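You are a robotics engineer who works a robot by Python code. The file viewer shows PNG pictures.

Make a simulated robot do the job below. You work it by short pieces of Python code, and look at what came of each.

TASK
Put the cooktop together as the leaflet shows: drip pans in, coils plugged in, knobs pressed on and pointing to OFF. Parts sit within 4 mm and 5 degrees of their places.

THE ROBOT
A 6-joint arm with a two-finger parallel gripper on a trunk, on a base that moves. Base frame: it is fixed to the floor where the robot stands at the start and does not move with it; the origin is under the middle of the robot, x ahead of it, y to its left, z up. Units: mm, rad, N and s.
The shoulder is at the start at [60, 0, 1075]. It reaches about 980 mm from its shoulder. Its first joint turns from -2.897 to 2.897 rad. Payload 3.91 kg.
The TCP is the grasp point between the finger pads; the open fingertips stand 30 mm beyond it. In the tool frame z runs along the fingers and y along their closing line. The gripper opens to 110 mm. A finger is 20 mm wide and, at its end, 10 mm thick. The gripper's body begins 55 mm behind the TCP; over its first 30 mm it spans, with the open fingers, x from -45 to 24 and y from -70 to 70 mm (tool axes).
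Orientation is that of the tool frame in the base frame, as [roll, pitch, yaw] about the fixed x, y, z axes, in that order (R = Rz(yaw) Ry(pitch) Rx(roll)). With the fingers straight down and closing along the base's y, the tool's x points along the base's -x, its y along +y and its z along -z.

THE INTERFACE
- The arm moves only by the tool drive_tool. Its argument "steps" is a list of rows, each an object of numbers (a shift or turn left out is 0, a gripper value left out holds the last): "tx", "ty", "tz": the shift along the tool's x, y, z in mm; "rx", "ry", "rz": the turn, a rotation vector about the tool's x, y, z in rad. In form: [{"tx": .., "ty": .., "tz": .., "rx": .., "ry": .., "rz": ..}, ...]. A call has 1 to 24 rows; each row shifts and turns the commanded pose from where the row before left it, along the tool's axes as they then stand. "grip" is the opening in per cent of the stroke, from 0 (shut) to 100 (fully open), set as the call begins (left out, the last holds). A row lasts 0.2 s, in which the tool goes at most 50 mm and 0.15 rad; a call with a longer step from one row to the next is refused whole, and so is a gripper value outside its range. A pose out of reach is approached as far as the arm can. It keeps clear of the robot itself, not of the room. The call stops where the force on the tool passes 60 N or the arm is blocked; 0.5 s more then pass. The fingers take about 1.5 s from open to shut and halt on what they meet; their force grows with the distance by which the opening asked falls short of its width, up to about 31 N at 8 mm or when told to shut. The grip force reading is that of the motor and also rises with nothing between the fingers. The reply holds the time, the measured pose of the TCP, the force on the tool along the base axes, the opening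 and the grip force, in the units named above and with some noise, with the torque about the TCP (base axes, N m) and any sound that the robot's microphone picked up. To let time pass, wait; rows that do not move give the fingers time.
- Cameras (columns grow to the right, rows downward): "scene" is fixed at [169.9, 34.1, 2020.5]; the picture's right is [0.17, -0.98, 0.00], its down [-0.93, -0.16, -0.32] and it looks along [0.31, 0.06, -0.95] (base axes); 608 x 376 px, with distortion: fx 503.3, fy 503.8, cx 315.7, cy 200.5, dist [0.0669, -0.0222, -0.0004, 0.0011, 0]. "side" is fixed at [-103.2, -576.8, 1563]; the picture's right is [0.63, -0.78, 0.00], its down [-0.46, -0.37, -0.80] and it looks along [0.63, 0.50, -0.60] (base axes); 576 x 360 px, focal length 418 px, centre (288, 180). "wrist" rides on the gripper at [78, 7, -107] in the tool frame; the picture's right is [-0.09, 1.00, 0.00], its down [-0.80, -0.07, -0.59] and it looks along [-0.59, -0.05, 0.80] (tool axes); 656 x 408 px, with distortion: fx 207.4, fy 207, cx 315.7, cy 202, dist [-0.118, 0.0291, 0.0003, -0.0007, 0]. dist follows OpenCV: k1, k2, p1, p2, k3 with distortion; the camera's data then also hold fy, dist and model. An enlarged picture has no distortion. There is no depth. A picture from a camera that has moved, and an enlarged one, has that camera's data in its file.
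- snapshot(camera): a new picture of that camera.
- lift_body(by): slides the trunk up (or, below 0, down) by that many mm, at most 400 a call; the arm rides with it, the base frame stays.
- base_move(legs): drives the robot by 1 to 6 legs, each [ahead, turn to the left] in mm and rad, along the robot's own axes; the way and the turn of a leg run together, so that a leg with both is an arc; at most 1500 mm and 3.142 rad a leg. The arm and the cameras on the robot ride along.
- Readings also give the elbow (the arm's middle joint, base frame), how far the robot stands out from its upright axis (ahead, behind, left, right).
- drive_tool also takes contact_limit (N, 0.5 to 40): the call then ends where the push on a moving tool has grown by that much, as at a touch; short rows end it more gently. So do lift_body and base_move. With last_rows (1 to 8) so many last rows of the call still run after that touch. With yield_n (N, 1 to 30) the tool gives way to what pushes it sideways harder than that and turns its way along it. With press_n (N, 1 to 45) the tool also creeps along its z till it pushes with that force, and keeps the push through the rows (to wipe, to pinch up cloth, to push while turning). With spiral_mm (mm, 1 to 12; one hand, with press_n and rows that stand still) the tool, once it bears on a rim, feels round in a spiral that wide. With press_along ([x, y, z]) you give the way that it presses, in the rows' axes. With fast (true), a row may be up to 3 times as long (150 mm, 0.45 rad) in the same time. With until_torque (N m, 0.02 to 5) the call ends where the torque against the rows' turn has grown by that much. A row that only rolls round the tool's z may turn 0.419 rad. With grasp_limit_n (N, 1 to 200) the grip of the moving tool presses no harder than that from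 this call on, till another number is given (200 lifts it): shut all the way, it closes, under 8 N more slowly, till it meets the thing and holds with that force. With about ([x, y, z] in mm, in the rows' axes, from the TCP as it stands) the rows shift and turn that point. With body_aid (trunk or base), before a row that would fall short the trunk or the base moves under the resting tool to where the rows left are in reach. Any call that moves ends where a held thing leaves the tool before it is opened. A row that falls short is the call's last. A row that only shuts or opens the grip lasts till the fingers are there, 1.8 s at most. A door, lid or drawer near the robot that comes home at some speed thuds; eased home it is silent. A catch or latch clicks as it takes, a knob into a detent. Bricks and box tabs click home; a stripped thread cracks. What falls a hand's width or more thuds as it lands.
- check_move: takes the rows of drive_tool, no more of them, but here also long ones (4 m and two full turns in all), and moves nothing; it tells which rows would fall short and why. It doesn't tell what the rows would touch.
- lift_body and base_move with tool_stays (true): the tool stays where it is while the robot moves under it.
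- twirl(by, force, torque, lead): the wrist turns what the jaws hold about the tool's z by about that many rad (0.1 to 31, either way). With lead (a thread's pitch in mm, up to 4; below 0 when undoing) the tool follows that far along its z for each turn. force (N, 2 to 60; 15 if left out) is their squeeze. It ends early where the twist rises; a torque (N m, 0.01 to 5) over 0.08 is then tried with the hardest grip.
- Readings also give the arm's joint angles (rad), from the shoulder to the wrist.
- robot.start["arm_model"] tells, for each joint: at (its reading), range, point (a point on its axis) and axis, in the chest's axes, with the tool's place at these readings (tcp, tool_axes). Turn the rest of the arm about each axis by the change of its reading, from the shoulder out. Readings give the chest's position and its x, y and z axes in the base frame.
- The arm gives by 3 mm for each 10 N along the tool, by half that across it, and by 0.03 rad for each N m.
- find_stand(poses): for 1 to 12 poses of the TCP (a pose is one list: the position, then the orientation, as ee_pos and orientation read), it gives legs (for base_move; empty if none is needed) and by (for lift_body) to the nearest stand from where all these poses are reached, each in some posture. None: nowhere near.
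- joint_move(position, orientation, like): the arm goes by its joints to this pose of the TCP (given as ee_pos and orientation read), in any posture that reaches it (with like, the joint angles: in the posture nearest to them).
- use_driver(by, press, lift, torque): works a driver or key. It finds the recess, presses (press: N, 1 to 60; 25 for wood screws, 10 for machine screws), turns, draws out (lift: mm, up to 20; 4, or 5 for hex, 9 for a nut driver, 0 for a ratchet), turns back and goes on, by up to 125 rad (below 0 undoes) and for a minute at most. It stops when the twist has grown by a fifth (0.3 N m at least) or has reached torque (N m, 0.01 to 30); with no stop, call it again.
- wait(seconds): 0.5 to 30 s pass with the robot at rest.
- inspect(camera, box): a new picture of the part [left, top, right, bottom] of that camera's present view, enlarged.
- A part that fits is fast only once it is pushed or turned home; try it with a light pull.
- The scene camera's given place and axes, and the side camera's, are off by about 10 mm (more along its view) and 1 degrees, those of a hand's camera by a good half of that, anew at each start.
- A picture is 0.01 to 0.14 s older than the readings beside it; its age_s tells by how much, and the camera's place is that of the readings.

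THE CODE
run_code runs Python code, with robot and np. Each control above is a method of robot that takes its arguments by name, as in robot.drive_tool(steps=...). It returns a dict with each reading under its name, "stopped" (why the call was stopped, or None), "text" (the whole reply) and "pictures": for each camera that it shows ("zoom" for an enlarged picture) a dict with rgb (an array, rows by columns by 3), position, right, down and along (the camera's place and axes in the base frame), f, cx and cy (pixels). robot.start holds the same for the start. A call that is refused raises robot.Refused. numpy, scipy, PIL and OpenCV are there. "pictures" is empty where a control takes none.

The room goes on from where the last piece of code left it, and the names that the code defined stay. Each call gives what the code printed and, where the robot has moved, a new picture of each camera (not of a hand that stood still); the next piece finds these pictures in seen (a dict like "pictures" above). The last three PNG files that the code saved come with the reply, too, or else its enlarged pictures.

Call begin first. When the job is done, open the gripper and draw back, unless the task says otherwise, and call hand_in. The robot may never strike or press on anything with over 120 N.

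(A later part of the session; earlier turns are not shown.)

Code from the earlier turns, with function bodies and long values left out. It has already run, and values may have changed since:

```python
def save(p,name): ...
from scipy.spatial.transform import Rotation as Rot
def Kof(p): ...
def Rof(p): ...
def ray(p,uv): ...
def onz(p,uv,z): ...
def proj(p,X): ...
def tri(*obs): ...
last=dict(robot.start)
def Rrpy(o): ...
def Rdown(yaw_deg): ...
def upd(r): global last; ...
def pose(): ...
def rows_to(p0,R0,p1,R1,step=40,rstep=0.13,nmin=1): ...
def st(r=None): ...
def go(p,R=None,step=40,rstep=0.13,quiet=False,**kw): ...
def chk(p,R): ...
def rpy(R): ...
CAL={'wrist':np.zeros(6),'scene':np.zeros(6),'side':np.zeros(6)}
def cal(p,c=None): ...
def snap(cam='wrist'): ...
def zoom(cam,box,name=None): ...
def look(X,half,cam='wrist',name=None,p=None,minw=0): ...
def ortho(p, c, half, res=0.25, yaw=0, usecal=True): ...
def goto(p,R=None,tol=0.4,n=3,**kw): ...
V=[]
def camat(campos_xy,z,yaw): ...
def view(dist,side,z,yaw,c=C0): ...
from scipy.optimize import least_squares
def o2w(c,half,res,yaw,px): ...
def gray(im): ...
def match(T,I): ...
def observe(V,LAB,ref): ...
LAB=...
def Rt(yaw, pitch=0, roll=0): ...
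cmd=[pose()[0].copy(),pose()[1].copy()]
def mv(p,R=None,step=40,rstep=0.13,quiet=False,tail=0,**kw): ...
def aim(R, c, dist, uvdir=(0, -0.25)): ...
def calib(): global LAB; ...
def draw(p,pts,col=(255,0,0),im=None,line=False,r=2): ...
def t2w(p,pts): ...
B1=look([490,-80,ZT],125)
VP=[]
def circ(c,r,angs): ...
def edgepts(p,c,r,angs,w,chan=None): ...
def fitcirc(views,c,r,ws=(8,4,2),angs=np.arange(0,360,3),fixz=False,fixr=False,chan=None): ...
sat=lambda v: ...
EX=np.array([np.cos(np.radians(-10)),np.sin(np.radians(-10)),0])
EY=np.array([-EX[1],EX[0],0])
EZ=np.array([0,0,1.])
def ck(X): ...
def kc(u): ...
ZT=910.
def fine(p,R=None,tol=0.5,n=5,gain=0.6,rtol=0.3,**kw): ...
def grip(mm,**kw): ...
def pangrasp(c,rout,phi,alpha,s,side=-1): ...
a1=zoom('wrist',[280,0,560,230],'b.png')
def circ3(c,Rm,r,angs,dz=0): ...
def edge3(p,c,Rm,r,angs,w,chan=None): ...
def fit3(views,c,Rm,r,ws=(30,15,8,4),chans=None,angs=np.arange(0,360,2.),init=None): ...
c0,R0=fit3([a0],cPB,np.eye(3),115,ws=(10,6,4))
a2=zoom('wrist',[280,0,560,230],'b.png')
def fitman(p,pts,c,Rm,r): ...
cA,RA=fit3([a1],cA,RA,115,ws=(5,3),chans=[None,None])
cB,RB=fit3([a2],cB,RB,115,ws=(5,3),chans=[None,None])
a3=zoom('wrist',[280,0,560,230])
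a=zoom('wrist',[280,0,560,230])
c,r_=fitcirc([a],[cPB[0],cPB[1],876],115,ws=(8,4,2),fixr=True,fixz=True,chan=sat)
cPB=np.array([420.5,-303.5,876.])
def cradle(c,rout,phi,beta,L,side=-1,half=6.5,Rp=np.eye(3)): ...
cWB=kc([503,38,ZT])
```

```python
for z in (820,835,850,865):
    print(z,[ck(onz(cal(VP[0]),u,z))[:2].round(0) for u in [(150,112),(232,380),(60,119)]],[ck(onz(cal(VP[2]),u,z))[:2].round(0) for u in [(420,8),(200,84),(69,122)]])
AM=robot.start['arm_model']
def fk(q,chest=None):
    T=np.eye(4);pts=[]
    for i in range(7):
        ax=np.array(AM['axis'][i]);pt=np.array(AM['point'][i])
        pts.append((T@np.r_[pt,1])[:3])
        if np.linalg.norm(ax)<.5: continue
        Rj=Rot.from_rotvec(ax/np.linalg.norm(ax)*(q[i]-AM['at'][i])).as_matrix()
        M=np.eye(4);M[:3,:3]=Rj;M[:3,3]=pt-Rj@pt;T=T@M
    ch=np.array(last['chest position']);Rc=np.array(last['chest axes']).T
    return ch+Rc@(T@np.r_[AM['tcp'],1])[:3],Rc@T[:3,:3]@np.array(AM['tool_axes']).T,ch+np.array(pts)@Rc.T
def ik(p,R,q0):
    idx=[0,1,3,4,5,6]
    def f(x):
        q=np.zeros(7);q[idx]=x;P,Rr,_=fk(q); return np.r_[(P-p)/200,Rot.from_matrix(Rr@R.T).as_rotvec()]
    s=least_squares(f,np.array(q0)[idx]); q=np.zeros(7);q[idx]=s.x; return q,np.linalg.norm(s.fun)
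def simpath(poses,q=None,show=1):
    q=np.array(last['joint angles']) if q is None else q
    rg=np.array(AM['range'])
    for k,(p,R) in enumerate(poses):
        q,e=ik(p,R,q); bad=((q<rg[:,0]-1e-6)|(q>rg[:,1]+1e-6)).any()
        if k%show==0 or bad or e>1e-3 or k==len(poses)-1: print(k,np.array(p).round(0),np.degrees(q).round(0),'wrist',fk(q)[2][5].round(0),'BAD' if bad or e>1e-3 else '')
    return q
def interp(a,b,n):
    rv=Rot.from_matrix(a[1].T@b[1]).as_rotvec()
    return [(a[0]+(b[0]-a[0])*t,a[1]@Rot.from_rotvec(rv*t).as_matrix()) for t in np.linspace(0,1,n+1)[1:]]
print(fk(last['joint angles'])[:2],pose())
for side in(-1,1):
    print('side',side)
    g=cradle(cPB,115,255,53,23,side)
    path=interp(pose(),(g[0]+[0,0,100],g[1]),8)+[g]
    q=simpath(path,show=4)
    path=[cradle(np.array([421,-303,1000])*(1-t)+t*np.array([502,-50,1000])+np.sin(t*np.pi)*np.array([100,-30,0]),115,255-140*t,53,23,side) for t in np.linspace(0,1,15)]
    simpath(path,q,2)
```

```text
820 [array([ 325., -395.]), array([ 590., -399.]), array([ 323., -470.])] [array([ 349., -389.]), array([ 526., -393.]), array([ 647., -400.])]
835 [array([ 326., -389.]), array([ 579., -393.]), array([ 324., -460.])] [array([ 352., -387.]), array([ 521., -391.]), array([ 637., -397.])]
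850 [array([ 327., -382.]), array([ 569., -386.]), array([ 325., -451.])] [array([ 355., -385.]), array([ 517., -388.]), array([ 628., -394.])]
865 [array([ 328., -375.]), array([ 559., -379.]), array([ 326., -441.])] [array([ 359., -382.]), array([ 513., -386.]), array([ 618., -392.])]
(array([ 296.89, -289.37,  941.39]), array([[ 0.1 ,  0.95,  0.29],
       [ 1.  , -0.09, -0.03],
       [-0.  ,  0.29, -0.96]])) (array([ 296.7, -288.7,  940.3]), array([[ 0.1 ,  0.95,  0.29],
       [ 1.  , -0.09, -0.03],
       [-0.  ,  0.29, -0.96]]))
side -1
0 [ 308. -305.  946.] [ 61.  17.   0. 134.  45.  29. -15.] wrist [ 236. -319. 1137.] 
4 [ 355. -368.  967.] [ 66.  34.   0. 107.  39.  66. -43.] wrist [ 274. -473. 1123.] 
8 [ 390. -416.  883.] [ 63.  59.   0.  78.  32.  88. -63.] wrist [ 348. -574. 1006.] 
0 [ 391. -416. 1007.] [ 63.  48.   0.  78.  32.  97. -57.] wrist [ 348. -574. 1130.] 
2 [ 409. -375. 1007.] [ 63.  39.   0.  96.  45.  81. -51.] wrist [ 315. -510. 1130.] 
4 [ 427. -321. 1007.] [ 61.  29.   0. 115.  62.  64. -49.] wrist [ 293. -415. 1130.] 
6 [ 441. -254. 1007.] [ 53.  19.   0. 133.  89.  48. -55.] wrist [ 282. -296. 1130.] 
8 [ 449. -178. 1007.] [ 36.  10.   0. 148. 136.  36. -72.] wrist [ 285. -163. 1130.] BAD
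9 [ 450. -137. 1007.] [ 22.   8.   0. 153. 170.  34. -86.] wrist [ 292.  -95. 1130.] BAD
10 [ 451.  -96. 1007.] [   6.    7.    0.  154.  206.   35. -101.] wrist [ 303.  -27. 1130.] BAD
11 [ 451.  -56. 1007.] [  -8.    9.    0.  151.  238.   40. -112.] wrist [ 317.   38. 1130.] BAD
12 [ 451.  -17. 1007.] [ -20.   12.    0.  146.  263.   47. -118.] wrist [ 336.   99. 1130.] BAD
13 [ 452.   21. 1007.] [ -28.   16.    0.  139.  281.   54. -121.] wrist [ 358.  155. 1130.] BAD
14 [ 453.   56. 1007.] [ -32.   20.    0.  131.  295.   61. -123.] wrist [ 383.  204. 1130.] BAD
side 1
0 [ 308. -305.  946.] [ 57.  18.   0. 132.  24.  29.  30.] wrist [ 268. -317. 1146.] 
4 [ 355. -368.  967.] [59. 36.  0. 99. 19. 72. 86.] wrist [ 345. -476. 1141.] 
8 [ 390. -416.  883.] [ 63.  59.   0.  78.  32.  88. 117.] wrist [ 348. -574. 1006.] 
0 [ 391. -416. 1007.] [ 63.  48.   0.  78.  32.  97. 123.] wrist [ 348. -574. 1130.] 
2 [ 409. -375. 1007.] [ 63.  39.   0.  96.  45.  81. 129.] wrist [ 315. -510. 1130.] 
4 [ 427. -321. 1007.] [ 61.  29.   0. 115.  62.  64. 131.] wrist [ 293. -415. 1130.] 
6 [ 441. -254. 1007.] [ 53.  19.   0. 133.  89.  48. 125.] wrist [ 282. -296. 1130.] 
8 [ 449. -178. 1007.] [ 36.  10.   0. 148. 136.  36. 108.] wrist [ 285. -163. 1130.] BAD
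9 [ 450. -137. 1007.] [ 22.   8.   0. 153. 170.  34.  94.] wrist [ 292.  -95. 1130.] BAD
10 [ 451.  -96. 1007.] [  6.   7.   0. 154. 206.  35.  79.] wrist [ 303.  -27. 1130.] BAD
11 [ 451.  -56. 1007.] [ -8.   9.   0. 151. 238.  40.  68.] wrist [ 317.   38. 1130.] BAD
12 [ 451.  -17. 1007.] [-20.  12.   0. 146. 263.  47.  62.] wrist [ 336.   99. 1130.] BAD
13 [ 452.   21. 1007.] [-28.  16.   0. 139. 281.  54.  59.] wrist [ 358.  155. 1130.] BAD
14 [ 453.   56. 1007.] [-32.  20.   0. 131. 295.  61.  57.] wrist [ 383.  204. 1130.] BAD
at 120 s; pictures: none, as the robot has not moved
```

```python
G,RG=cradle(cPB,115,255,53,23.5,-1,half=9.5)
mv(cmd[0]+[0,0,50],grip=22/1.1)
pre=G-RG[:,2]*45
print(chk(pre+[0,0,70],RG))
mv(pre+[0,0,70],RG,step=25,rstep=0.08)
fine(pre,RG,step=15)
a=zoom('wrist',[240,0,560,230])
c,r_=fitcirc([a],cPB,115,ws=(5,3,2),fixr=True,fixz=True,chan=sat)
c3,R3=fit3([a],c,np.eye(3),115,ws=(6,4,3))
save(draw(a,circ(c,115,np.arange(0,361,3)),line=True),'a.png')
zoom('side',[290,230,470,360],'b.png')
```

```text
t 121.3 pos [297.4, -286.2, 993.9] yaw -95.55 tilt 17.05 F [0.1, 0.5, 0.2] M [0.03, 0.0, 0.02] gap 21.6 0.1 stop None 
   err [-2.18  3.19  1.03 -0.22 -0.36 -0.29]
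every row is in reach
t 125.5 pos [379.0, -447.7, 981.0] yaw -14.93 tilt 52.98 F [0.5, 0.2, -0.1] M [0.02, 0.01, 0.0] gap 21.6 0.0 stop None 
   err [-2.57  1.09 -1.08 -0.1  -0.27  0.07]
t 129.5 pos [380.4, -448.4, 913.1] yaw -14.87 tilt 52.98 F [0.3, -0.4, 0.1] M [0.0, 0.02, 0.0] gap 21.6 0.0 stop None 
   fine err [-1.17  0.39  1.02] [0.01 0.12 0.13] 4
circle [ 419.01 -302.05  876.  ] 115 n 106 mad 0.92
c [ 417.01 -303.06  876.5 ] n [0.02 0.01 1.  ] tilt 1.0 toward 23 155 mad 0.24
at 130 s; pictures: scene, wrist, side, a.png, b.png
```

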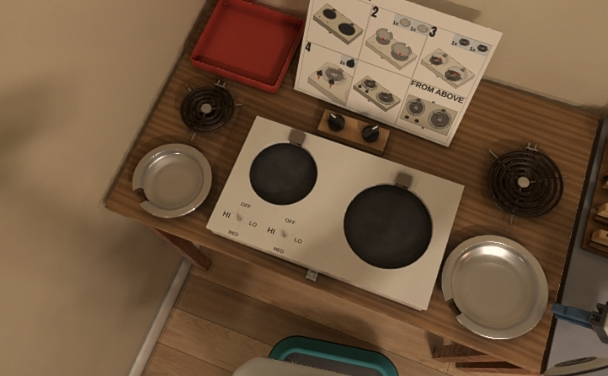

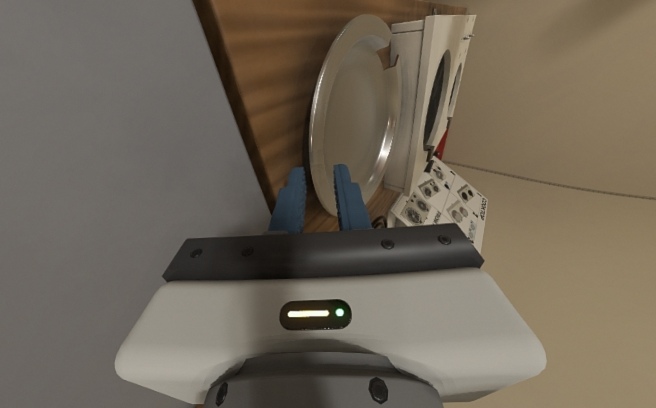

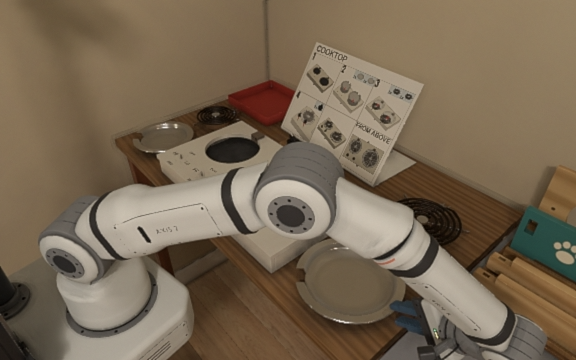

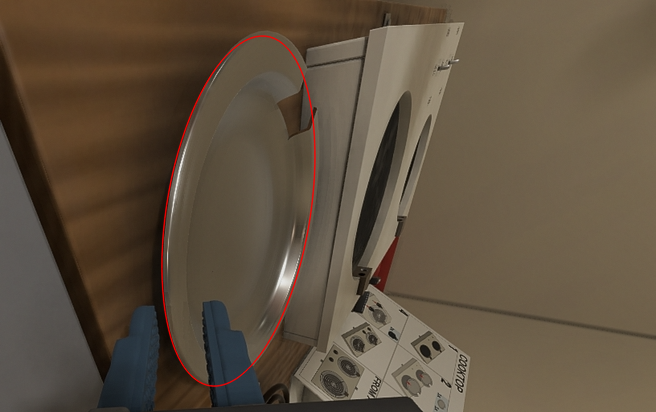

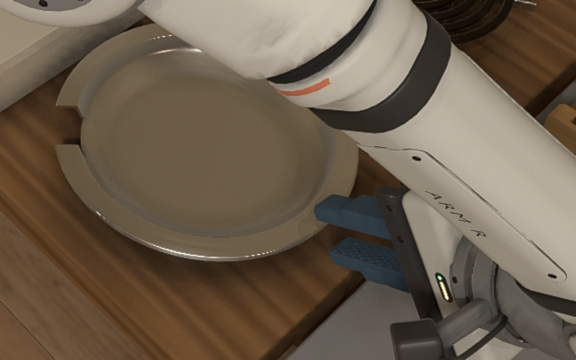

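```python
cPB=np.array([418.5,-303,876.])
G,RG=cradle(cPB,115,255,53,23.5,-1,half=9.5)
fine(G-RG[:,2]*22,RG,step=5,contact_limit=4)
a=zoom('wrist',[270,130,380,230],'a.png')
off=cmd[0]-pose()[0]
mv(G+off,step=2,contact_limit=4); upd(robot.wait(seconds=0.5)); st(); print(G)
a=zoom('wrist',[270,130,380,230],'b.png')
zoom('side',[350,270,440,345],'c.png')
```

```text
t 133.7 pos [382.8, -430.8, 897.9] yaw -14.87 tilt 52.75 F [-0.3, 0.2, 0.1] M [-0.02, -0.03, -0.01] gap 21.6 0.0 stop None 
   fine err [-1.52 -0.26 -0.34] [-0.29 -0.1   0.13] 4
t 136.5 pos [392.0, -410.0, 884.5] yaw -14.87 tilt 52.75 F [0.3, -1.0, -0.3] M [0.03, -0.01, 0.0] gap 21.6 0.0 stop None 
   err [-0.15  2.01 -1.61 -0.06 -0.41  0.23]
t 137.0 pos [392.0, -410.1, 884.4] yaw -14.87 tilt 52.75 F [-0.5, 0.1, 0.1] M [0.01, 0.01, 0.0] gap 21.6 0.2 stop None 
[ 388.87 -413.57  885.  ]
at 137 s; pictures: scene, wrist, side, a.png, b.png, c.png
```

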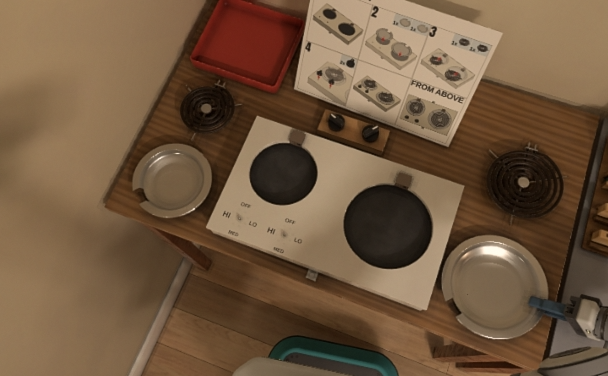

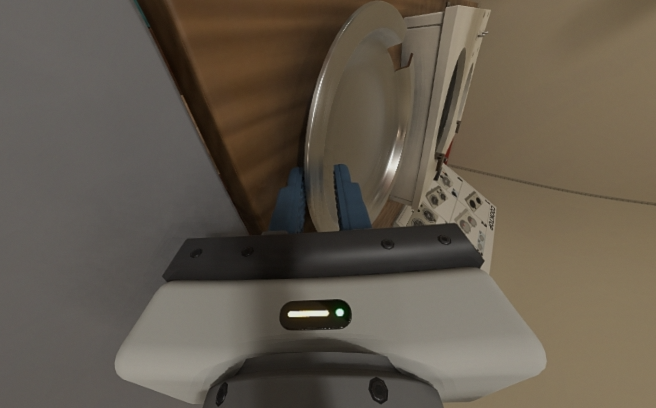

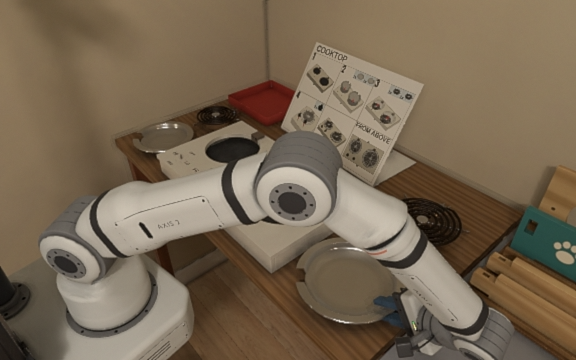

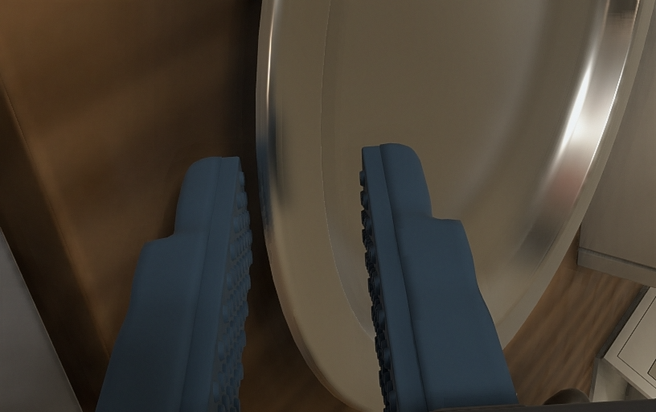

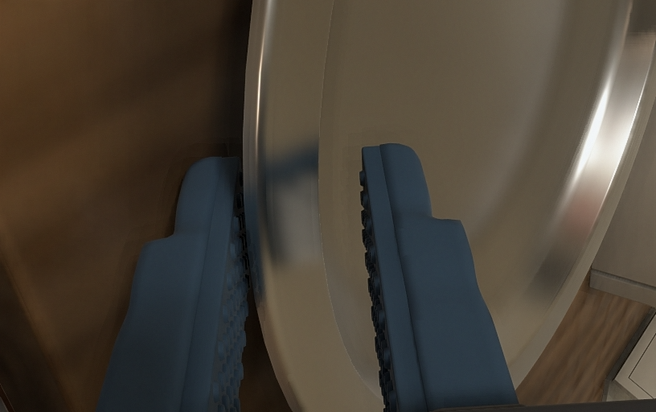

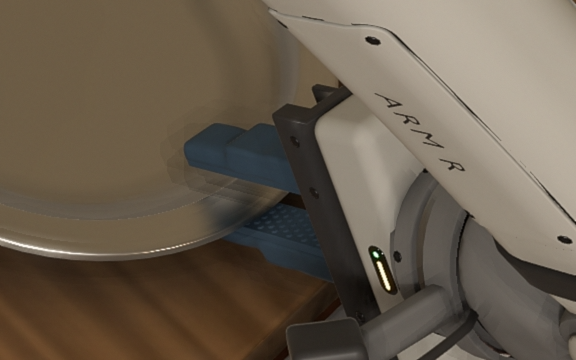

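```python
grip(0); upd(robot.wait(seconds=1)); st()
a0=zoom('wrist',[260,0,480,235],'a.png')
mv(cmd[0]+[0,-3,25],step=3); upd(robot.wait(seconds=2)); st()
a1=zoom('wrist',[260,0,480,235],'b.png')
zoom('side',[290,230,470,360],'c.png')
```

```text
t 137.8 pos [392.2, -410.0, 885.0] yaw -14.93 tilt 53.15 F [0.2, -0.3, 2.5] M [0.35, 0.05, -0.12] gap 12.7 30.7 stop None 
t 138.8 pos [390.8, -412.8, 886.8] yaw -15.22 tilt 53.38 F [-0.5, 0.1, 1.4] M [0.34, 0.03, -0.07] gap 12.8 31.2 stop None 
t 140.9 pos [389.0, -414.6, 910.6] yaw -15.05 tilt 52.52 F [0.0, 0.5, -0.9] M [-0.24, 0.03, 0.0] gap 11.6 31.0 stop None 
   err [-3.15  0.41 -0.51 -0.28 -0.35  0.06]
t 142.9 pos [389.0, -414.5, 910.4] yaw -15.05 tilt 52.57 F [-0.4, 0.5, -1.2] M [-0.16, 0.06, 0.01] gap 11.6 31.7 stop None
at 143 s; pictures: scene, wrist, side, a.png, b.png, c.png
```

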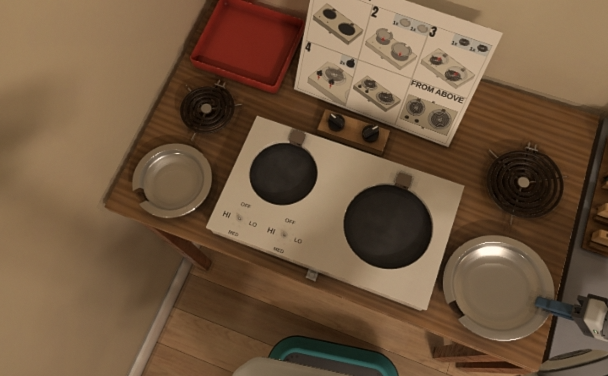

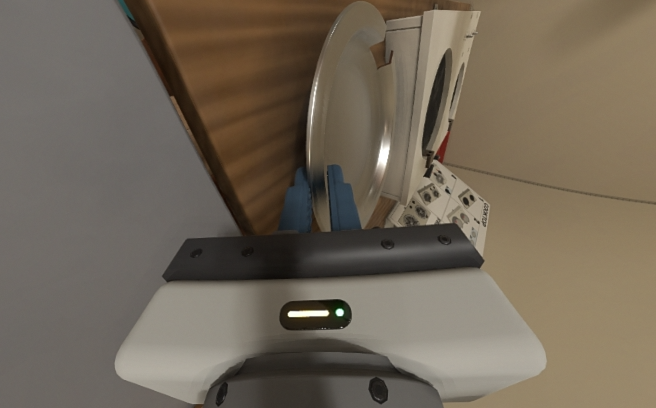

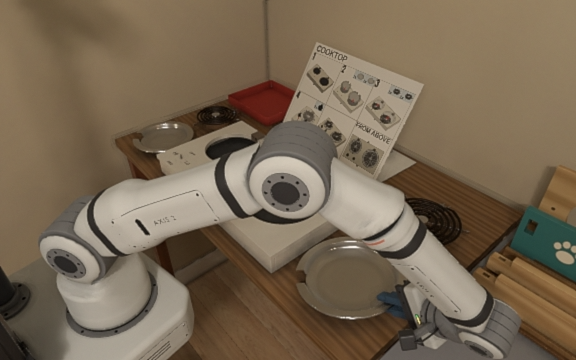

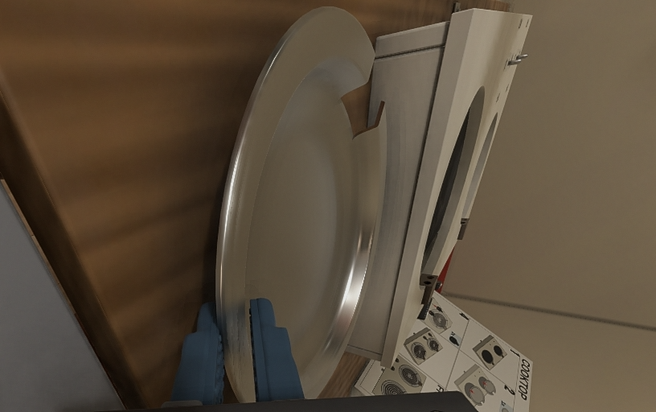

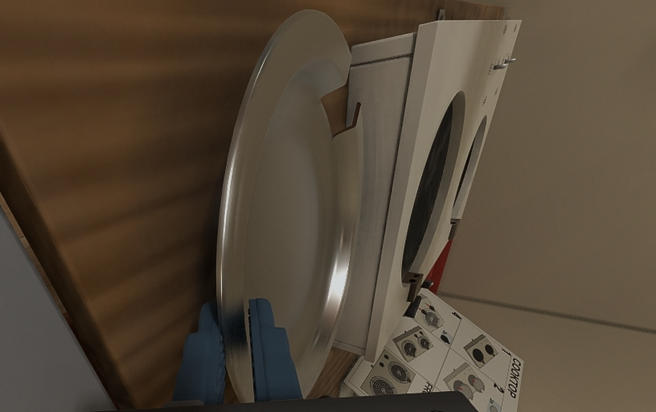

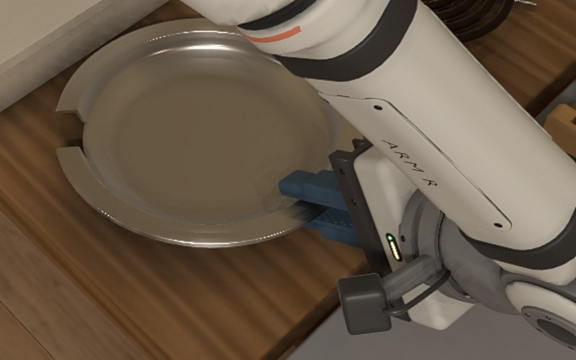

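```python
mv(cmd[0]+[0,-3,20],step=3); upd(robot.wait(seconds=3)); st()
a2=zoom('wrist',[260,0,480,235])
save(np.hstack([a1['rgb'][:,150:450],a2['rgb'][:,150:450],(a1['rgb'][:,150:450]//2+a2['rgb'][:,150:450]//2)]),'a.png')
```

```text
t 144.8 pos [389.0, -416.7, 931.1] yaw -15.05 tilt 52.57 F [0.2, -0.5, -1.2] M [-0.14, 0.05, 0.01] gap 11.6 31.2 stop None 
   err [-3.15  1.31 -0.01 -0.22 -0.37  0.06]
t 147.8 pos [389.1, -416.8, 931.4] yaw -15.05 tilt 52.57 F [-0.1, -0.1, -0.9] M [-0.12, 0.06, 0.0] gap 11.6 30.8 stop None
at 148 s; pictures: scene, wrist, side, a.png
```

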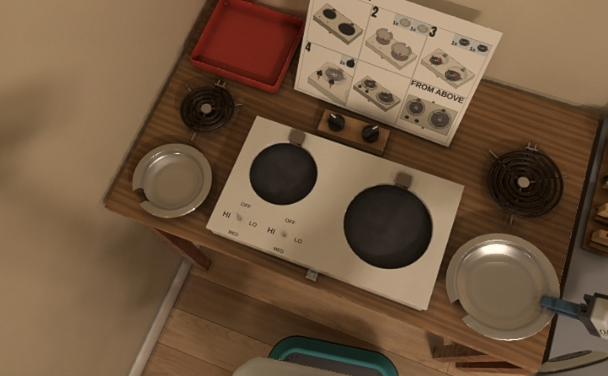

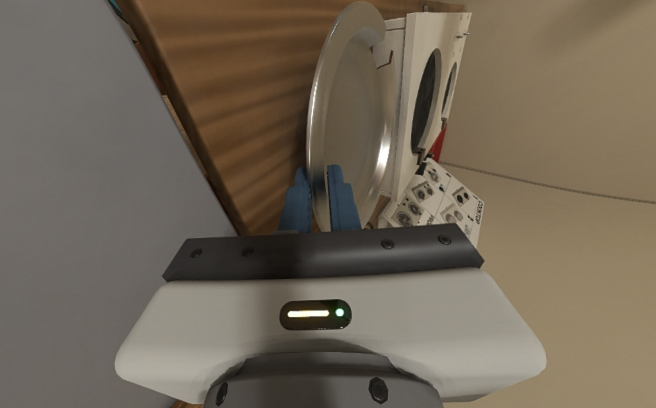

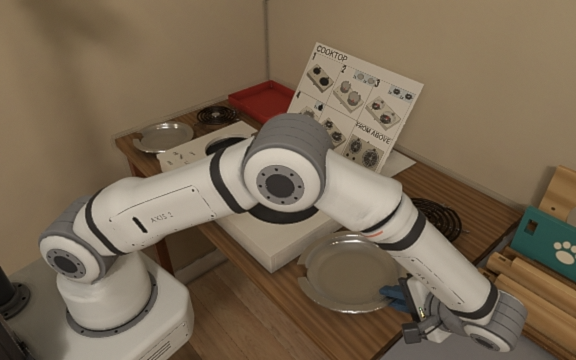

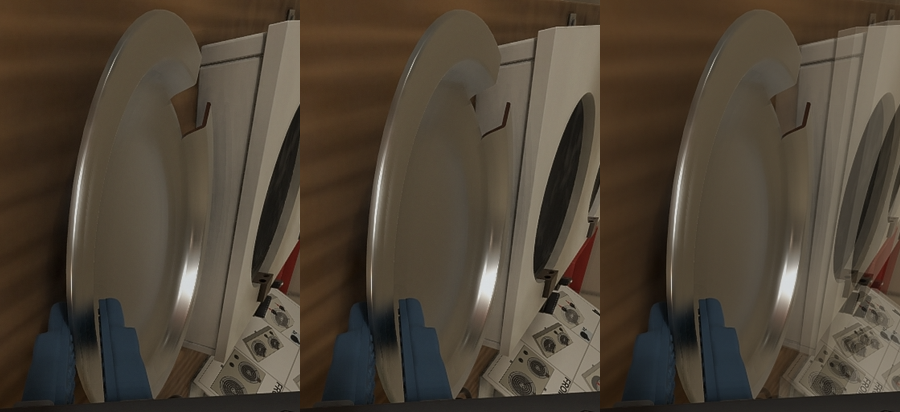

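```python
SC=snap('scene')
sL=look([440,225,ZT],95,'scene',p=SC); sB=look([610,-70,ZT],50,'scene',p=SC); sS=look([670,195,ZT],50,'scene',p=SC); sF=look([335,-150,ZT],50,'scene',p=SC)
save(np.vstack([np.hstack([sL['rgb'],sB['rgb']]),np.hstack([sS['rgb'],sF['rgb']])]),'a.png')
print(sL['rgb'].shape, onz(cal(B1),(173,44),ZT), ck(onz(cal(B1),(173,44),ZT)))
```

```text
(378, 608, 3) [ 330.41 -157.84  910.  ] [352.8  -98.06 910.  ]
at 148 s; pictures: a.png
```

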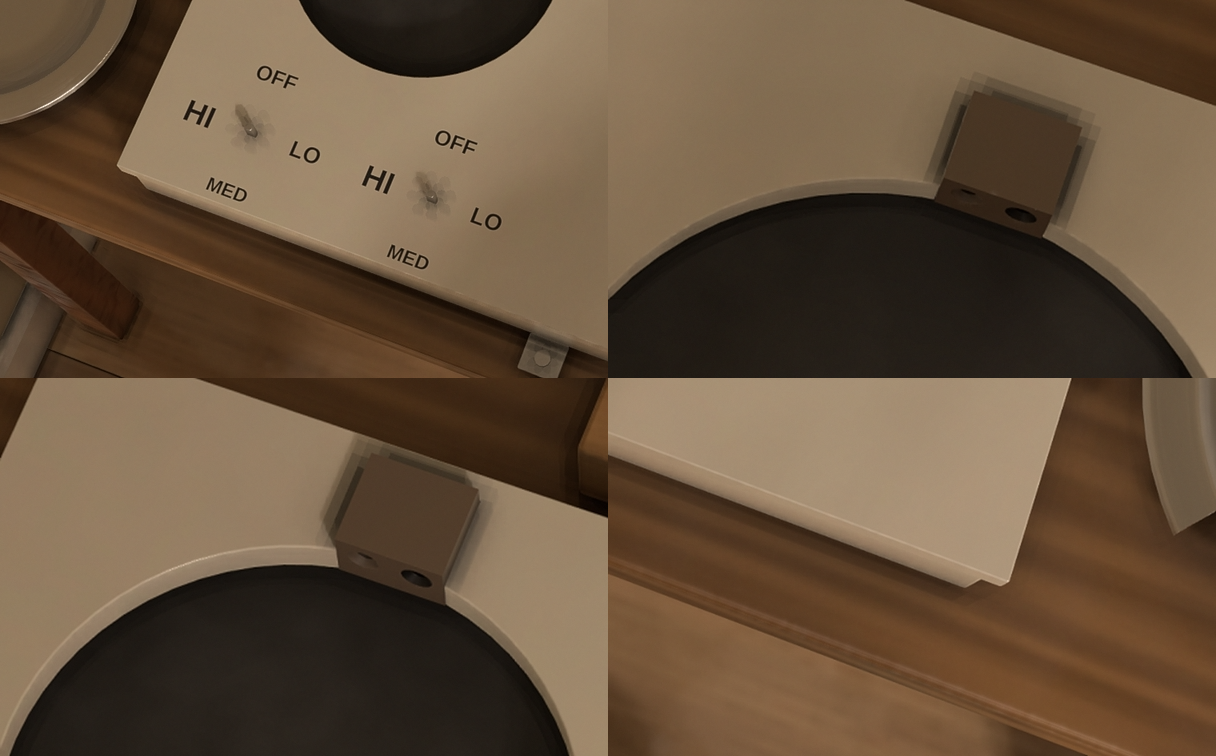

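```python
LAB[:,2]=ZT
ob=[]
for L,u in zip(LAB,[(277,78),(456,143),(199,114),(305,153),(378,180),(486,219),(226,190),(408,257)]): ob.append([sL,L,np.array(u,float)])
ob+=[[sB,kc([602.5,38.2-8,910.3]),np.array([1020-608,215.])],[sB,kc([602.5,38.2+8,910.3]),np.array([964-608,196.])],
     [sS,kc([615.7,308.4-8,910.3]),np.array([416,579-378.])],[sS,kc([615.7,308.4+8,910.3]),np.array([362,559-378.])],
     [sF,kc([352.8,-98.1,910]),np.array([1009-608,581-378.])]]
def solvecam(cam,ob):
    def f(c): return np.r_[np.concatenate([(onz(cal(p,c),u,X[2])-X)[:2] for p,X,u in ob]),c[:3]/10*0.5,c[3:]/0.02*0.5]
    s=least_squares(f,CAL[cam],x_scale=[1,1,1,.001,.001,.001]); CAL[cam]=s.x; print(s.x[:3],np.degrees(s.x[3:])); print(s.fun[:-6].reshape(-1,2).T)
solvecam('scene',ob)
for j,L in enumerate(LAB):
    T=gray(ortho(V[0],[L[0],L[1],909.3],13,0.2,-10))[25:-25]; px,s=match(T,gray(ortho(sL,L,22,0.2,-10)))
    ob[j][2]=proj(cal(sL),o2w(L,22,0.2,-10,px))[0]
solvecam('scene',ob)
def toolpose(p,phi,beta,side=-1): return np.array(p,float),cradle([0,0,0],115,phi,beta,23,side)[1]
W=[toolpose([389,-425,1080],255,53),toolpose([400,-380,1170],255,15),toolpose([440,-200,1180],185,3),toolpose([450,40,1170],115,15),toolpose([450,60,1080],115,53)]
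path=[];prev=pose()
for w in W: path+=interp(prev,w,4); prev=w
simpath(path,show=2)
```

```text
[-4.87 30.85 11.48] [ 1.22 -0.89 -1.06]
[[-0.29  0.31 -0.62 -0.18  0.04  0.95 -0.61  0.63 -0.44 -0.54 -0.11  0.27  0.65]
 [-0.14  0.09  0.21  0.13  0.14  0.55  0.45  0.05 -0.46  0.06 -0.51 -0.23 -0.36]]
[-5.29  7.52  8.02] [ 0.1  -0.91 -0.85]
[[ 0.05 -0.02 -0.06 -0.07 -0.08 -0.09 -0.06 -0.04 -0.42 -0.49  0.1   0.49  0.69]
 [ 0.09  0.39 -0.28  0.    0.21  0.54 -0.42  0.31 -0.33  0.22 -0.25  0.01 -0.51]]
0 [ 389. -419.  969.] [ 64.  51.   0.  79.  32.  94. -59.] wrist [ 347. -576. 1093.] 
2 [ 389. -423. 1043.] [ 64.  46.   0.  76.  32. 101. -55.] wrist [ 347. -581. 1167.] 
4 [ 392. -414. 1102.] [ 62.  37.   0.  77.  29.  99. -51.] wrist [ 355. -550. 1251.] 
6 [ 397. -391. 1148.] [ 56.  26.   0.  84.  18.  88. -45.] wrist [ 375. -473. 1334.] 
8 [ 410. -335. 1172.] [ 48.  14.   0.  94.  12.  77. -19.] wrist [ 391. -374. 1373.] 
10 [ 430. -245. 1178.] [ 36.   5.   0. 104.   6.  69.  29.] wrist [ 413. -258. 1381.] 
12 [ 442. -140. 1178.] [ 20.  -2.   0. 112.  -1.  63.  83.] wrist [ 423. -131. 1381.] 
14 [ 448.  -20. 1172.] [ -2.  -5.   0. 117. -12.  62. 145.] wrist [ 422.   15. 1373.] 
15 [ 450.   40. 1170.] [-14.  -2.   0. 115. -16.  65. 175.] wrist [ 428.   88. 1368.] BAD
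16 [ 450.   45. 1148.] [-19.  -1.   0. 119. -28.  62. 187.] wrist [ 414.  122. 1334.] BAD
17 [ 450.   50. 1125.] [-24.   2.   0. 123. -39.  62. 201.] wrist [ 402.  154. 1295.] BAD
18 [ 450.   55. 1102.] [-29.   6.   0. 126. -50.  63. 214.] wrist [ 390.  183. 1251.] BAD
19 [ 450.   60. 1080.] [-33.  11.   0. 128. -59.  67. 226.] wrist [ 381.  208. 1203.] BAD
at 148 s; pictures: none, as the robot has not moved
```

```python
def runpath(W,step=25,rstep=0.07,**kw):
    rows=[];p,R=cmd
    for w in W: rows+=rows_to(p,R,np.array(w[0],float),w[1],step,rstep); p,R=np.array(w[0],float),w[1]
    for i in range(0,len(rows),24):
        r=upd(robot.drive_tool(steps=rows[i:i+24],**kw))
        if r['stopped']: break
    if r['stopped']: cmd[0],cmd[1]=pose()
    else: cmd[0],cmd[1]=p.copy(),R.copy()
    st(); print('   err',pose()[0]-p); return r
W=[toolpose([389,-425,1040],255,53)]
for t in np.linspace(0,1,12)[1:]:
    phi=255+220*t; beta=53-30*np.sin(np.pi*t)**0.7 if t<1 else 53
    c=np.array([420,-312,0])*(1-t)+t*np.array([500,-50,0])+np.sin(np.pi*t)*np.array([-20,0,0])
    W.append(toolpose(c+[113*np.cos(np.radians(phi)),113*np.sin(np.radians(phi)),1040+110*np.sin(np.pi*t)**0.6 if t<1 else 1040],phi,beta))
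simpath(W)
for w in W[::2]: print('far edge z',(w[0]+w[1]@np.array([0,np.cos(np.radians(59)),np.sin(np.radians(59))])*230).round(0))
```

```text
0 [ 389. -425. 1040.] [ 64.  46.   0.  75.  32. 101. -55.] wrist [ 347. -583. 1163.] 
1 [ 431. -401. 1091.] [ 54.  42.   0.  69.  20. 104. -61.] wrist [ 443. -534. 1247.] 
2 [ 471. -367. 1116.] [ 46.  41.   0.  65.  11. 106. -71.] wrist [ 519. -469. 1287.] 
3 [ 507. -320. 1133.] [ 37.  38.   0.  66.   4. 104. -82.] wrist [ 575. -389. 1313.] 
4 [ 533. -264. 1144.] [ 29.  35.   0.  69.  -2. 101. -94.] wrist [ 612. -301. 1330.] 
5 [ 549. -203. 1149.] [  20.   31.    0.   74.   -6.   97. -105.] wrist [ 630. -210. 1338.] 
6 [ 553. -140. 1149.] [  12.   28.    0.   80.  -10.   94. -115.] wrist [ 631. -119. 1338.] 
7 [ 545.  -80. 1144.] [   3.   24.    0.   87.  -15.   89. -125.] wrist [ 616.  -31. 1330.] 
8 [ 528.  -29. 1133.] [  -6.   21.    0.   95.  -21.   85. -134.] wrist [ 584.   51. 1313.] 
9 [ 504.   12. 1116.] [ -14.   17.    0.  104.  -29.   78. -140.] wrist [ 533.  121. 1287.] 
10 [ 477.   39. 1091.] [ -23.   14.    0.  116.  -41.   71. -141.] wrist [ 466.  172. 1247.] 
11 [ 452.   52. 1040.] [ -32.   16.    0.  131.  -62.   63. -128.] wrist [ 383.  201. 1163.] 
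far edge z [ 448. -204. 1016.]
far edge z [ 384. -179. 1017.]
far edge z [ 361. -184. 1015.]
far edge z [ 373. -188. 1015.]
far edge z [ 414. -191. 1016.]
far edge z [ 496. -179. 1019.]
at 148 s; pictures: none, as the robot has not moved
```

```python
runpath(W[:1],step=12)
runpath(W[1:],step=20,rstep=0.06)
upd(robot.wait(seconds=1)); st()
a3=zoom('wrist',[260,0,480,235])
save(np.hstack([a2['rgb'][:,150:450],a3['rgb'][:,150:450],(a2['rgb'][:,150:450]//2+a3['rgb'][:,150:450]//2)]),'a.png')
```

```text
t 150.2 pos [387.2, -426.2, 1040.2] yaw -15.10 tilt 52.92 F [0.2, 0.4, -0.4] M [-0.15, 0.05, -0.01] gap 11.6 31.3 stop None 
   err [-1.8 -1.2  0.2]
t 165.9 pos [448.6, 52.8, 1038.2] yaw -155.36 tilt 52.86 F [-0.2, -0.2, -1.8] M [0.13, 0.09, 0.02] gap 11.6 31.0 stop None 
   err [-3.64  0.39 -1.8 ]
t 166.9 pos [448.5, 52.5, 1038.5] yaw -154.90 tilt 53.03 F [0.7, 0.5, -1.6] M [0.17, 0.06, 0.05] gap 11.6 31.6 stop None
at 167 s; pictures: scene, wrist, side, a.png
```

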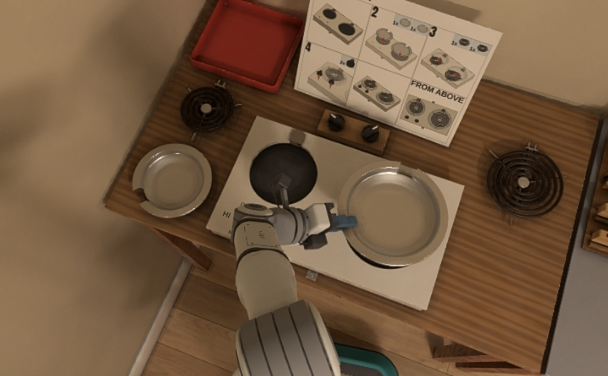

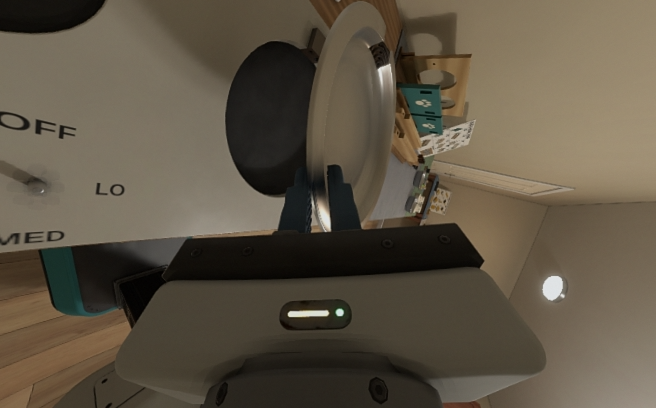

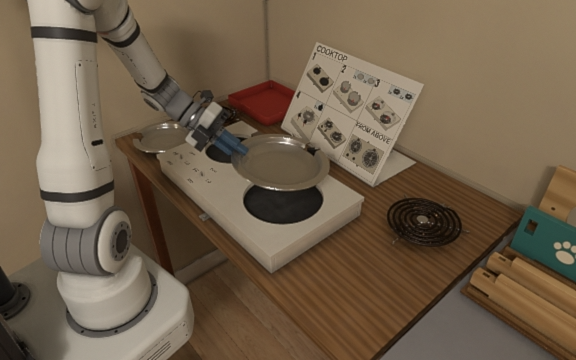

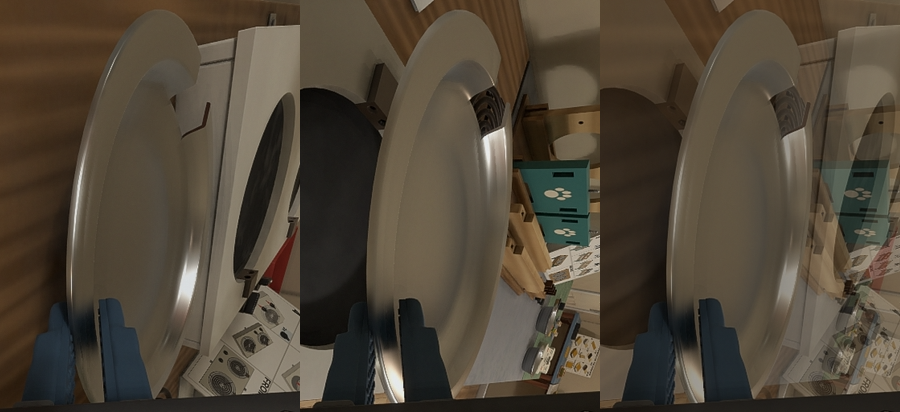

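```python
SD=snap('side'); SC=snap('scene')
dL=zoom('side',[155,140,235,195]); dF=zoom('side',[240,215,310,275]); dB=zoom('side',[320,170,380,215]); dS=zoom('side',[230,115,280,150])
save(np.vstack([np.hstack([dL['rgb'],dF['rgb']]),np.hstack([dB['rgb'],dS['rgb']])]),'a.png')
ps=zoom('scene',[330,152,455,272],'b.png'); pd=zoom('side',[225,128,335,198],'c.png')
print(ck(onz(cal(SC),(464,185),ZT)),ck(onz(cal(SC),(257,116),ZT)),ck(onz(cal(sL),(118,164),ZT)))
```

```text
[655.63 -95.72 910.  ] [650.58 423.14 910.  ] [351.17 420.3  910.  ]
at 167 s; pictures: a.png, b.png, c.png
```

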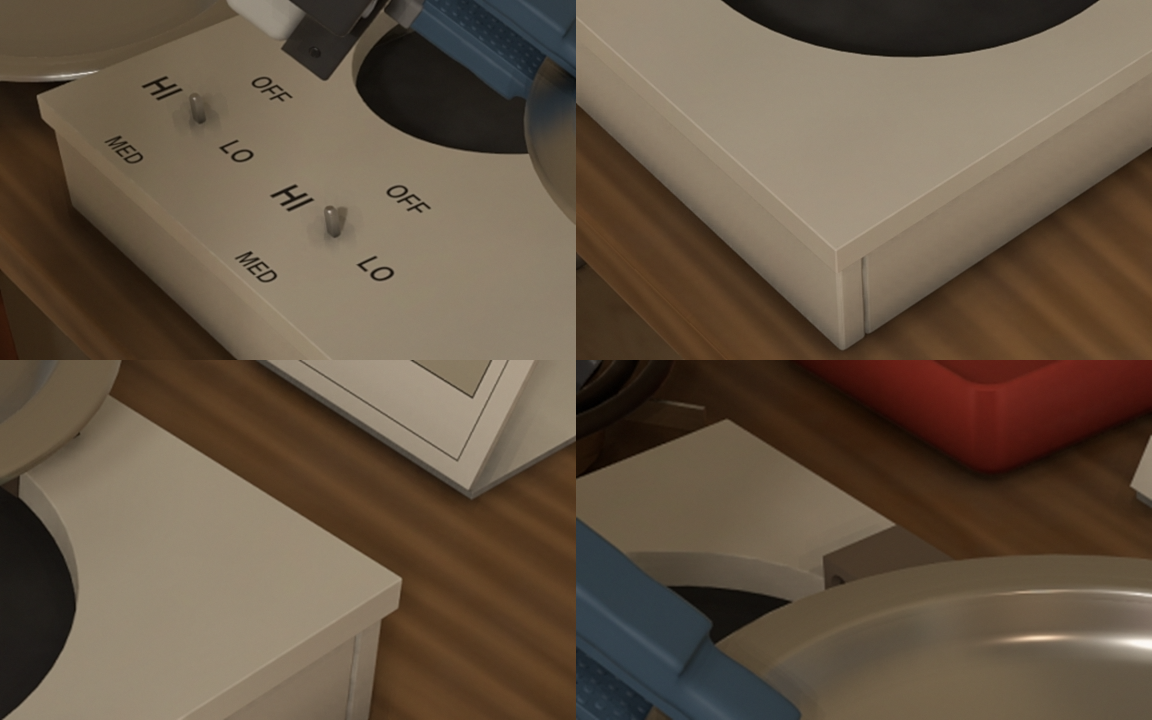

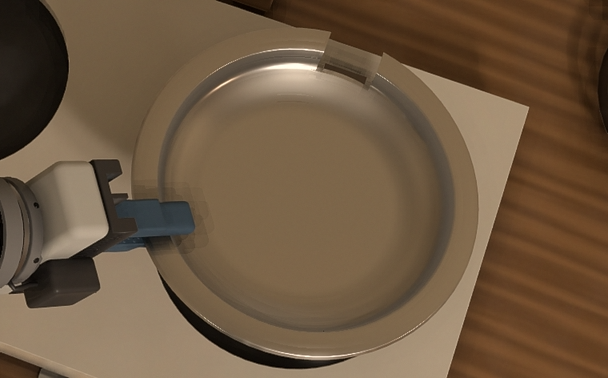

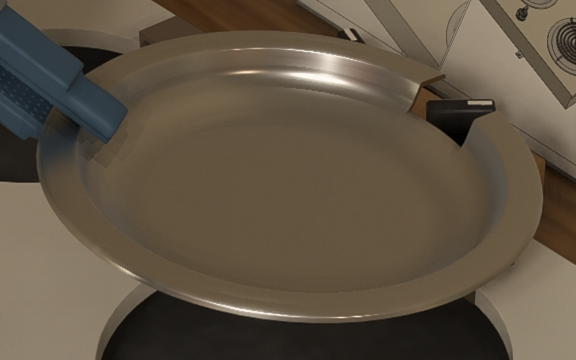

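```python
BR=onz(cal(ps),(529,107),ZT); print(ck(BR))
ob2=[[dL,L,np.array(u,float)] for L,u in zip(LAB,[(272,91),(409,200),(162,90),(237,152),(292,198),(376,269),(124,151),(256,268)])]
ob2+=[[dF,kc([352.5,-98.3,ZT]),np.array([837-576,250.])],[dB,BR,np.array([401,577-360.])],[dL,kc([351.2,420.8,ZT]),np.array([38,96.])],[dS,kc([651.5,421.5,ZT]),np.array([728-576,420-360.])]]
solvecam('side',ob2)
for j,L in enumerate(LAB):
    T=gray(ortho(V[0],[L[0],L[1],909.3],13,0.2,-10))[25:-25]; px,s=match(T,gray(ortho(dL,L,22,0.2,-10)))
    if s>0.8: ob2[j][2]=proj(cal(dL),o2w(L,22,0.2,-10,px))[0]
solvecam('side',ob2)
def fitrays(E,c,Rm,r):
    O=np.array([e[0] for e in E]);D=np.array([e[1] for e in E])
    def f(x):
        R2=Rm@Rot.from_rotvec([x[3],x[4],0]).as_matrix(); n=R2[:,2]
        P=O+D*(((x[:3]-O)@n)/(D@n))[:,None]; d=P-x[:3]; dn=np.linalg.norm(d,axis=1); t=np.cross(n,d/dn[:,None])
        m=np.cross(t,D); m/=np.linalg.norm(m,axis=1)[:,None]
        return (dn-r)*abs((m*d).sum(1)/dn)
    s=least_squares(f,np.r_[c,0,0],x_scale=[1,1,1,.01,.01]); return s.x[:3],Rm@Rot.from_rotvec([s.x[3],s.x[4],0]).as_matrix()
E=[ray(cal(ps),u) for u in [(133,170),(170,78),(290,28),(430,85),(478,205),(440,310),(310,361),(190,310)]]+[ray(cal(pd),u) for u in [(37,160),(120,58),(280,30),(400,55),(543,195),(490,282),(320,322),(130,279)]]
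c,Rp=fitrays(E,np.array([495,-50,1020.]),np.eye(3),115)
c,Rp=fit3([ps,pd],c,Rp,115,ws=(4,3),chans=[None]*2)
c,Rp=fit3([ps,pd,a3],c,Rp,115,ws=(4,3),chans=[None]*2)
nA,e=tri((cal(ps),(330,33)),(cal(pd),(445,75)));print(nA,e)
nB,e=tri((cal(ps),(384,54)),(cal(pd),(497,112)));print(nB,e)
def onplane(p,uv,c,n):
    o,v=ray(cal(p),uv); return o+v*((c-o)@n)/(v@n)
m=(onplane(ps,(330,33),c,Rp[:,2])+onplane(ps,(384,54),c,Rp[:,2]))/2-c; print(np.degrees(np.arctan2(m[1],m[0])),np.linalg.norm(m))
save(np.hstack([draw(p,circ3(c,Rp,115,np.arange(0,361,3)),line=True)[:360] for p in (ps,pd)]),'a.png')
save(draw(a3,circ3(c,Rp,115,np.arange(0,361,3)),line=True),'b.png')
```

```text
[653.83 -97.32 910.  ]
[ -9.78   1.82 -11.22] [-0.28 -0.47 -0.2 ]
[[ 0.44  1.15 -0.38  0.55  0.78  1.01 -0.21  0.26 -0.86 -0.75 -1.42 -0.53]
 [-0.6   0.23 -0.4   0.87  0.7   1.26  0.76  0.75 -1.68  0.21 -2.43  0.32]]
[ -8.68  -1.3  -11.91] [-0.42 -0.51 -0.09]
[[ 0.33  0.08  0.3   0.16  0.09 -0.06  0.25  0.03 -0.05 -0.35 -0.48 -0.27]
 [ 0.08  0.51 -0.2   0.15  0.4   0.76 -0.21  0.6  -1.07  0.08 -1.21  0.11]]
c [ 497.83  -47.41 1021.52] n [ 0.06 -0.09  0.99] tilt 6.3 toward -54 337 mad 0.25
c [ 497.58  -47.04 1021.81] n [ 0.06 -0.08  0.99] tilt 5.9 toward -53 475 mad 0.28
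[ 612.32  -48.8  1013.35] [0.6, 0.6]
[ 604.25  -86.63 1011.51] [0.1, 0.1]
-10.481467733989474 112.17871709401642
at 167 s; pictures: a.png, b.png
```

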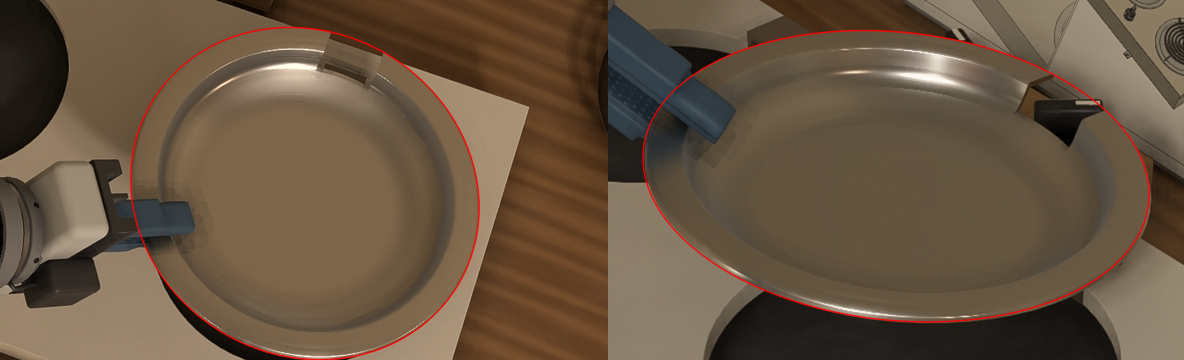

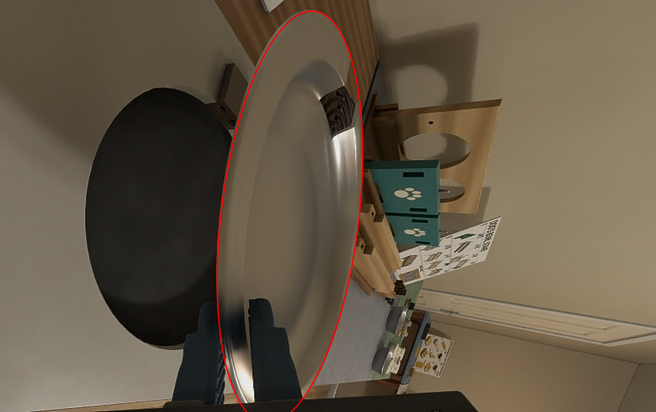

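```python
def frame_from(n,xdir):
    x=xdir-(xdir@n)*n; x/=np.linalg.norm(x); return np.array([x,np.cross(n,x),n]).T
def inhand(c,Ro):
    P,R=pose(); return R.T@(c-P),R.T@Ro
def toolfor(c,Ro,H):
    R=Ro@H[1].T; return np.array(c)-R@H[0],R
def held(H):
    P,R=pose(); return P+R@H[0],R@H[1]
HP=inhand(c,frame_from(Rp[:,2],m))
Rck=np.array([EX,EY,EZ]).T
def panpose(cw,rout,phi,theta,up=0):
    a=np.radians(phi); er=np.array([np.cos(a),np.sin(a),0]); ax=np.cross(er,EZ)
    Ro=Rot.from_rotvec(ax*np.radians(theta)).as_matrix()@Rck
    return np.array([cw[0],cw[1],ZT+2.5+rout*np.sin(np.radians(theta))+up]),Ro
def fingerpts(gap): 
    y=-gap/2; return np.array([[0,y,30],[0,y-9,29],[0,y-10,13],[0,y-15,12],[0,y-20,-15],[0,-70,-55]])
for th in (5,5.5,6):
    P,R=toolfor(*panpose(cWB,115,115,th),HP); F=P+fingerpts(11.6)@R.T
    print(th,P,np.c_[np.hypot(*(F-cWB)[:,:2].T),F[:,2]].T)
P,R=toolfor(*panpose(cWB,115,115,6,16),HP)
mv(P+[0,0,25],R,step=15); fine(P,R,step=4,contact_limit=4)
ps=zoom('scene',[335,160,450,280]); pd=zoom('side',[232,160,340,230],'b.png')
cc,Rc=held(HP); print(cc); cc,Rc=fit3([ps,pd],cc,Rc,115,ws=(6,4,3),chans=[None]*3)
save(draw(ps,circ3(cc,Rc,115,np.arange(0,361,3)),line=True),'a.png')
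zoom('scene',[380,160,425,200],'c.png')
```

```text
5 [451.47  49.15 937.72] [[ 90.42  96.54 110.04 113.8  138.53 196.91]
 [915.32 908.65 917.3  913.86 925.78 913.77]]
5.5 [451.53  49.03 939.69] [[ 90.48  96.65 110.08 113.87 138.5  196.98]
 [917.11 910.49 919.26 915.85 927.98 916.48]]
6 [451.59  48.9  941.66] [[ 90.53  96.76 110.11 113.93 138.46 197.04]
 [918.9  912.34 921.22 917.84 930.19 919.2 ]]
t 168.2 pos [447.8, 49.2, 978.7] yaw -154.56 tilt 52.94 F [0.1, 0.5, -1.6] M [0.16, 0.07, 0.01] gap 11.6 30.8 stop None 
   err [-3.79  0.3  -3.96  0.02 -0.38 -0.22]
t 172.6 pos [451.0, 48.1, 958.2] yaw -154.45 tilt 52.76 F [0.5, 0.4, -1.5] M [0.17, 0.07, -0.01] gap 11.6 30.9 stop None 
   fine err [-0.59 -0.8   0.54] [ 0.    0.05 -0.1 ] 4
[501.18 -50.81 941.01]
c [502.16 -50.95 939.43] n [ 0.04 -0.1   0.99] tilt 6.3 toward -66 319 mad 0.23
at 173 s; pictures: scene, wrist, side, b.png, a.png, c.png
```

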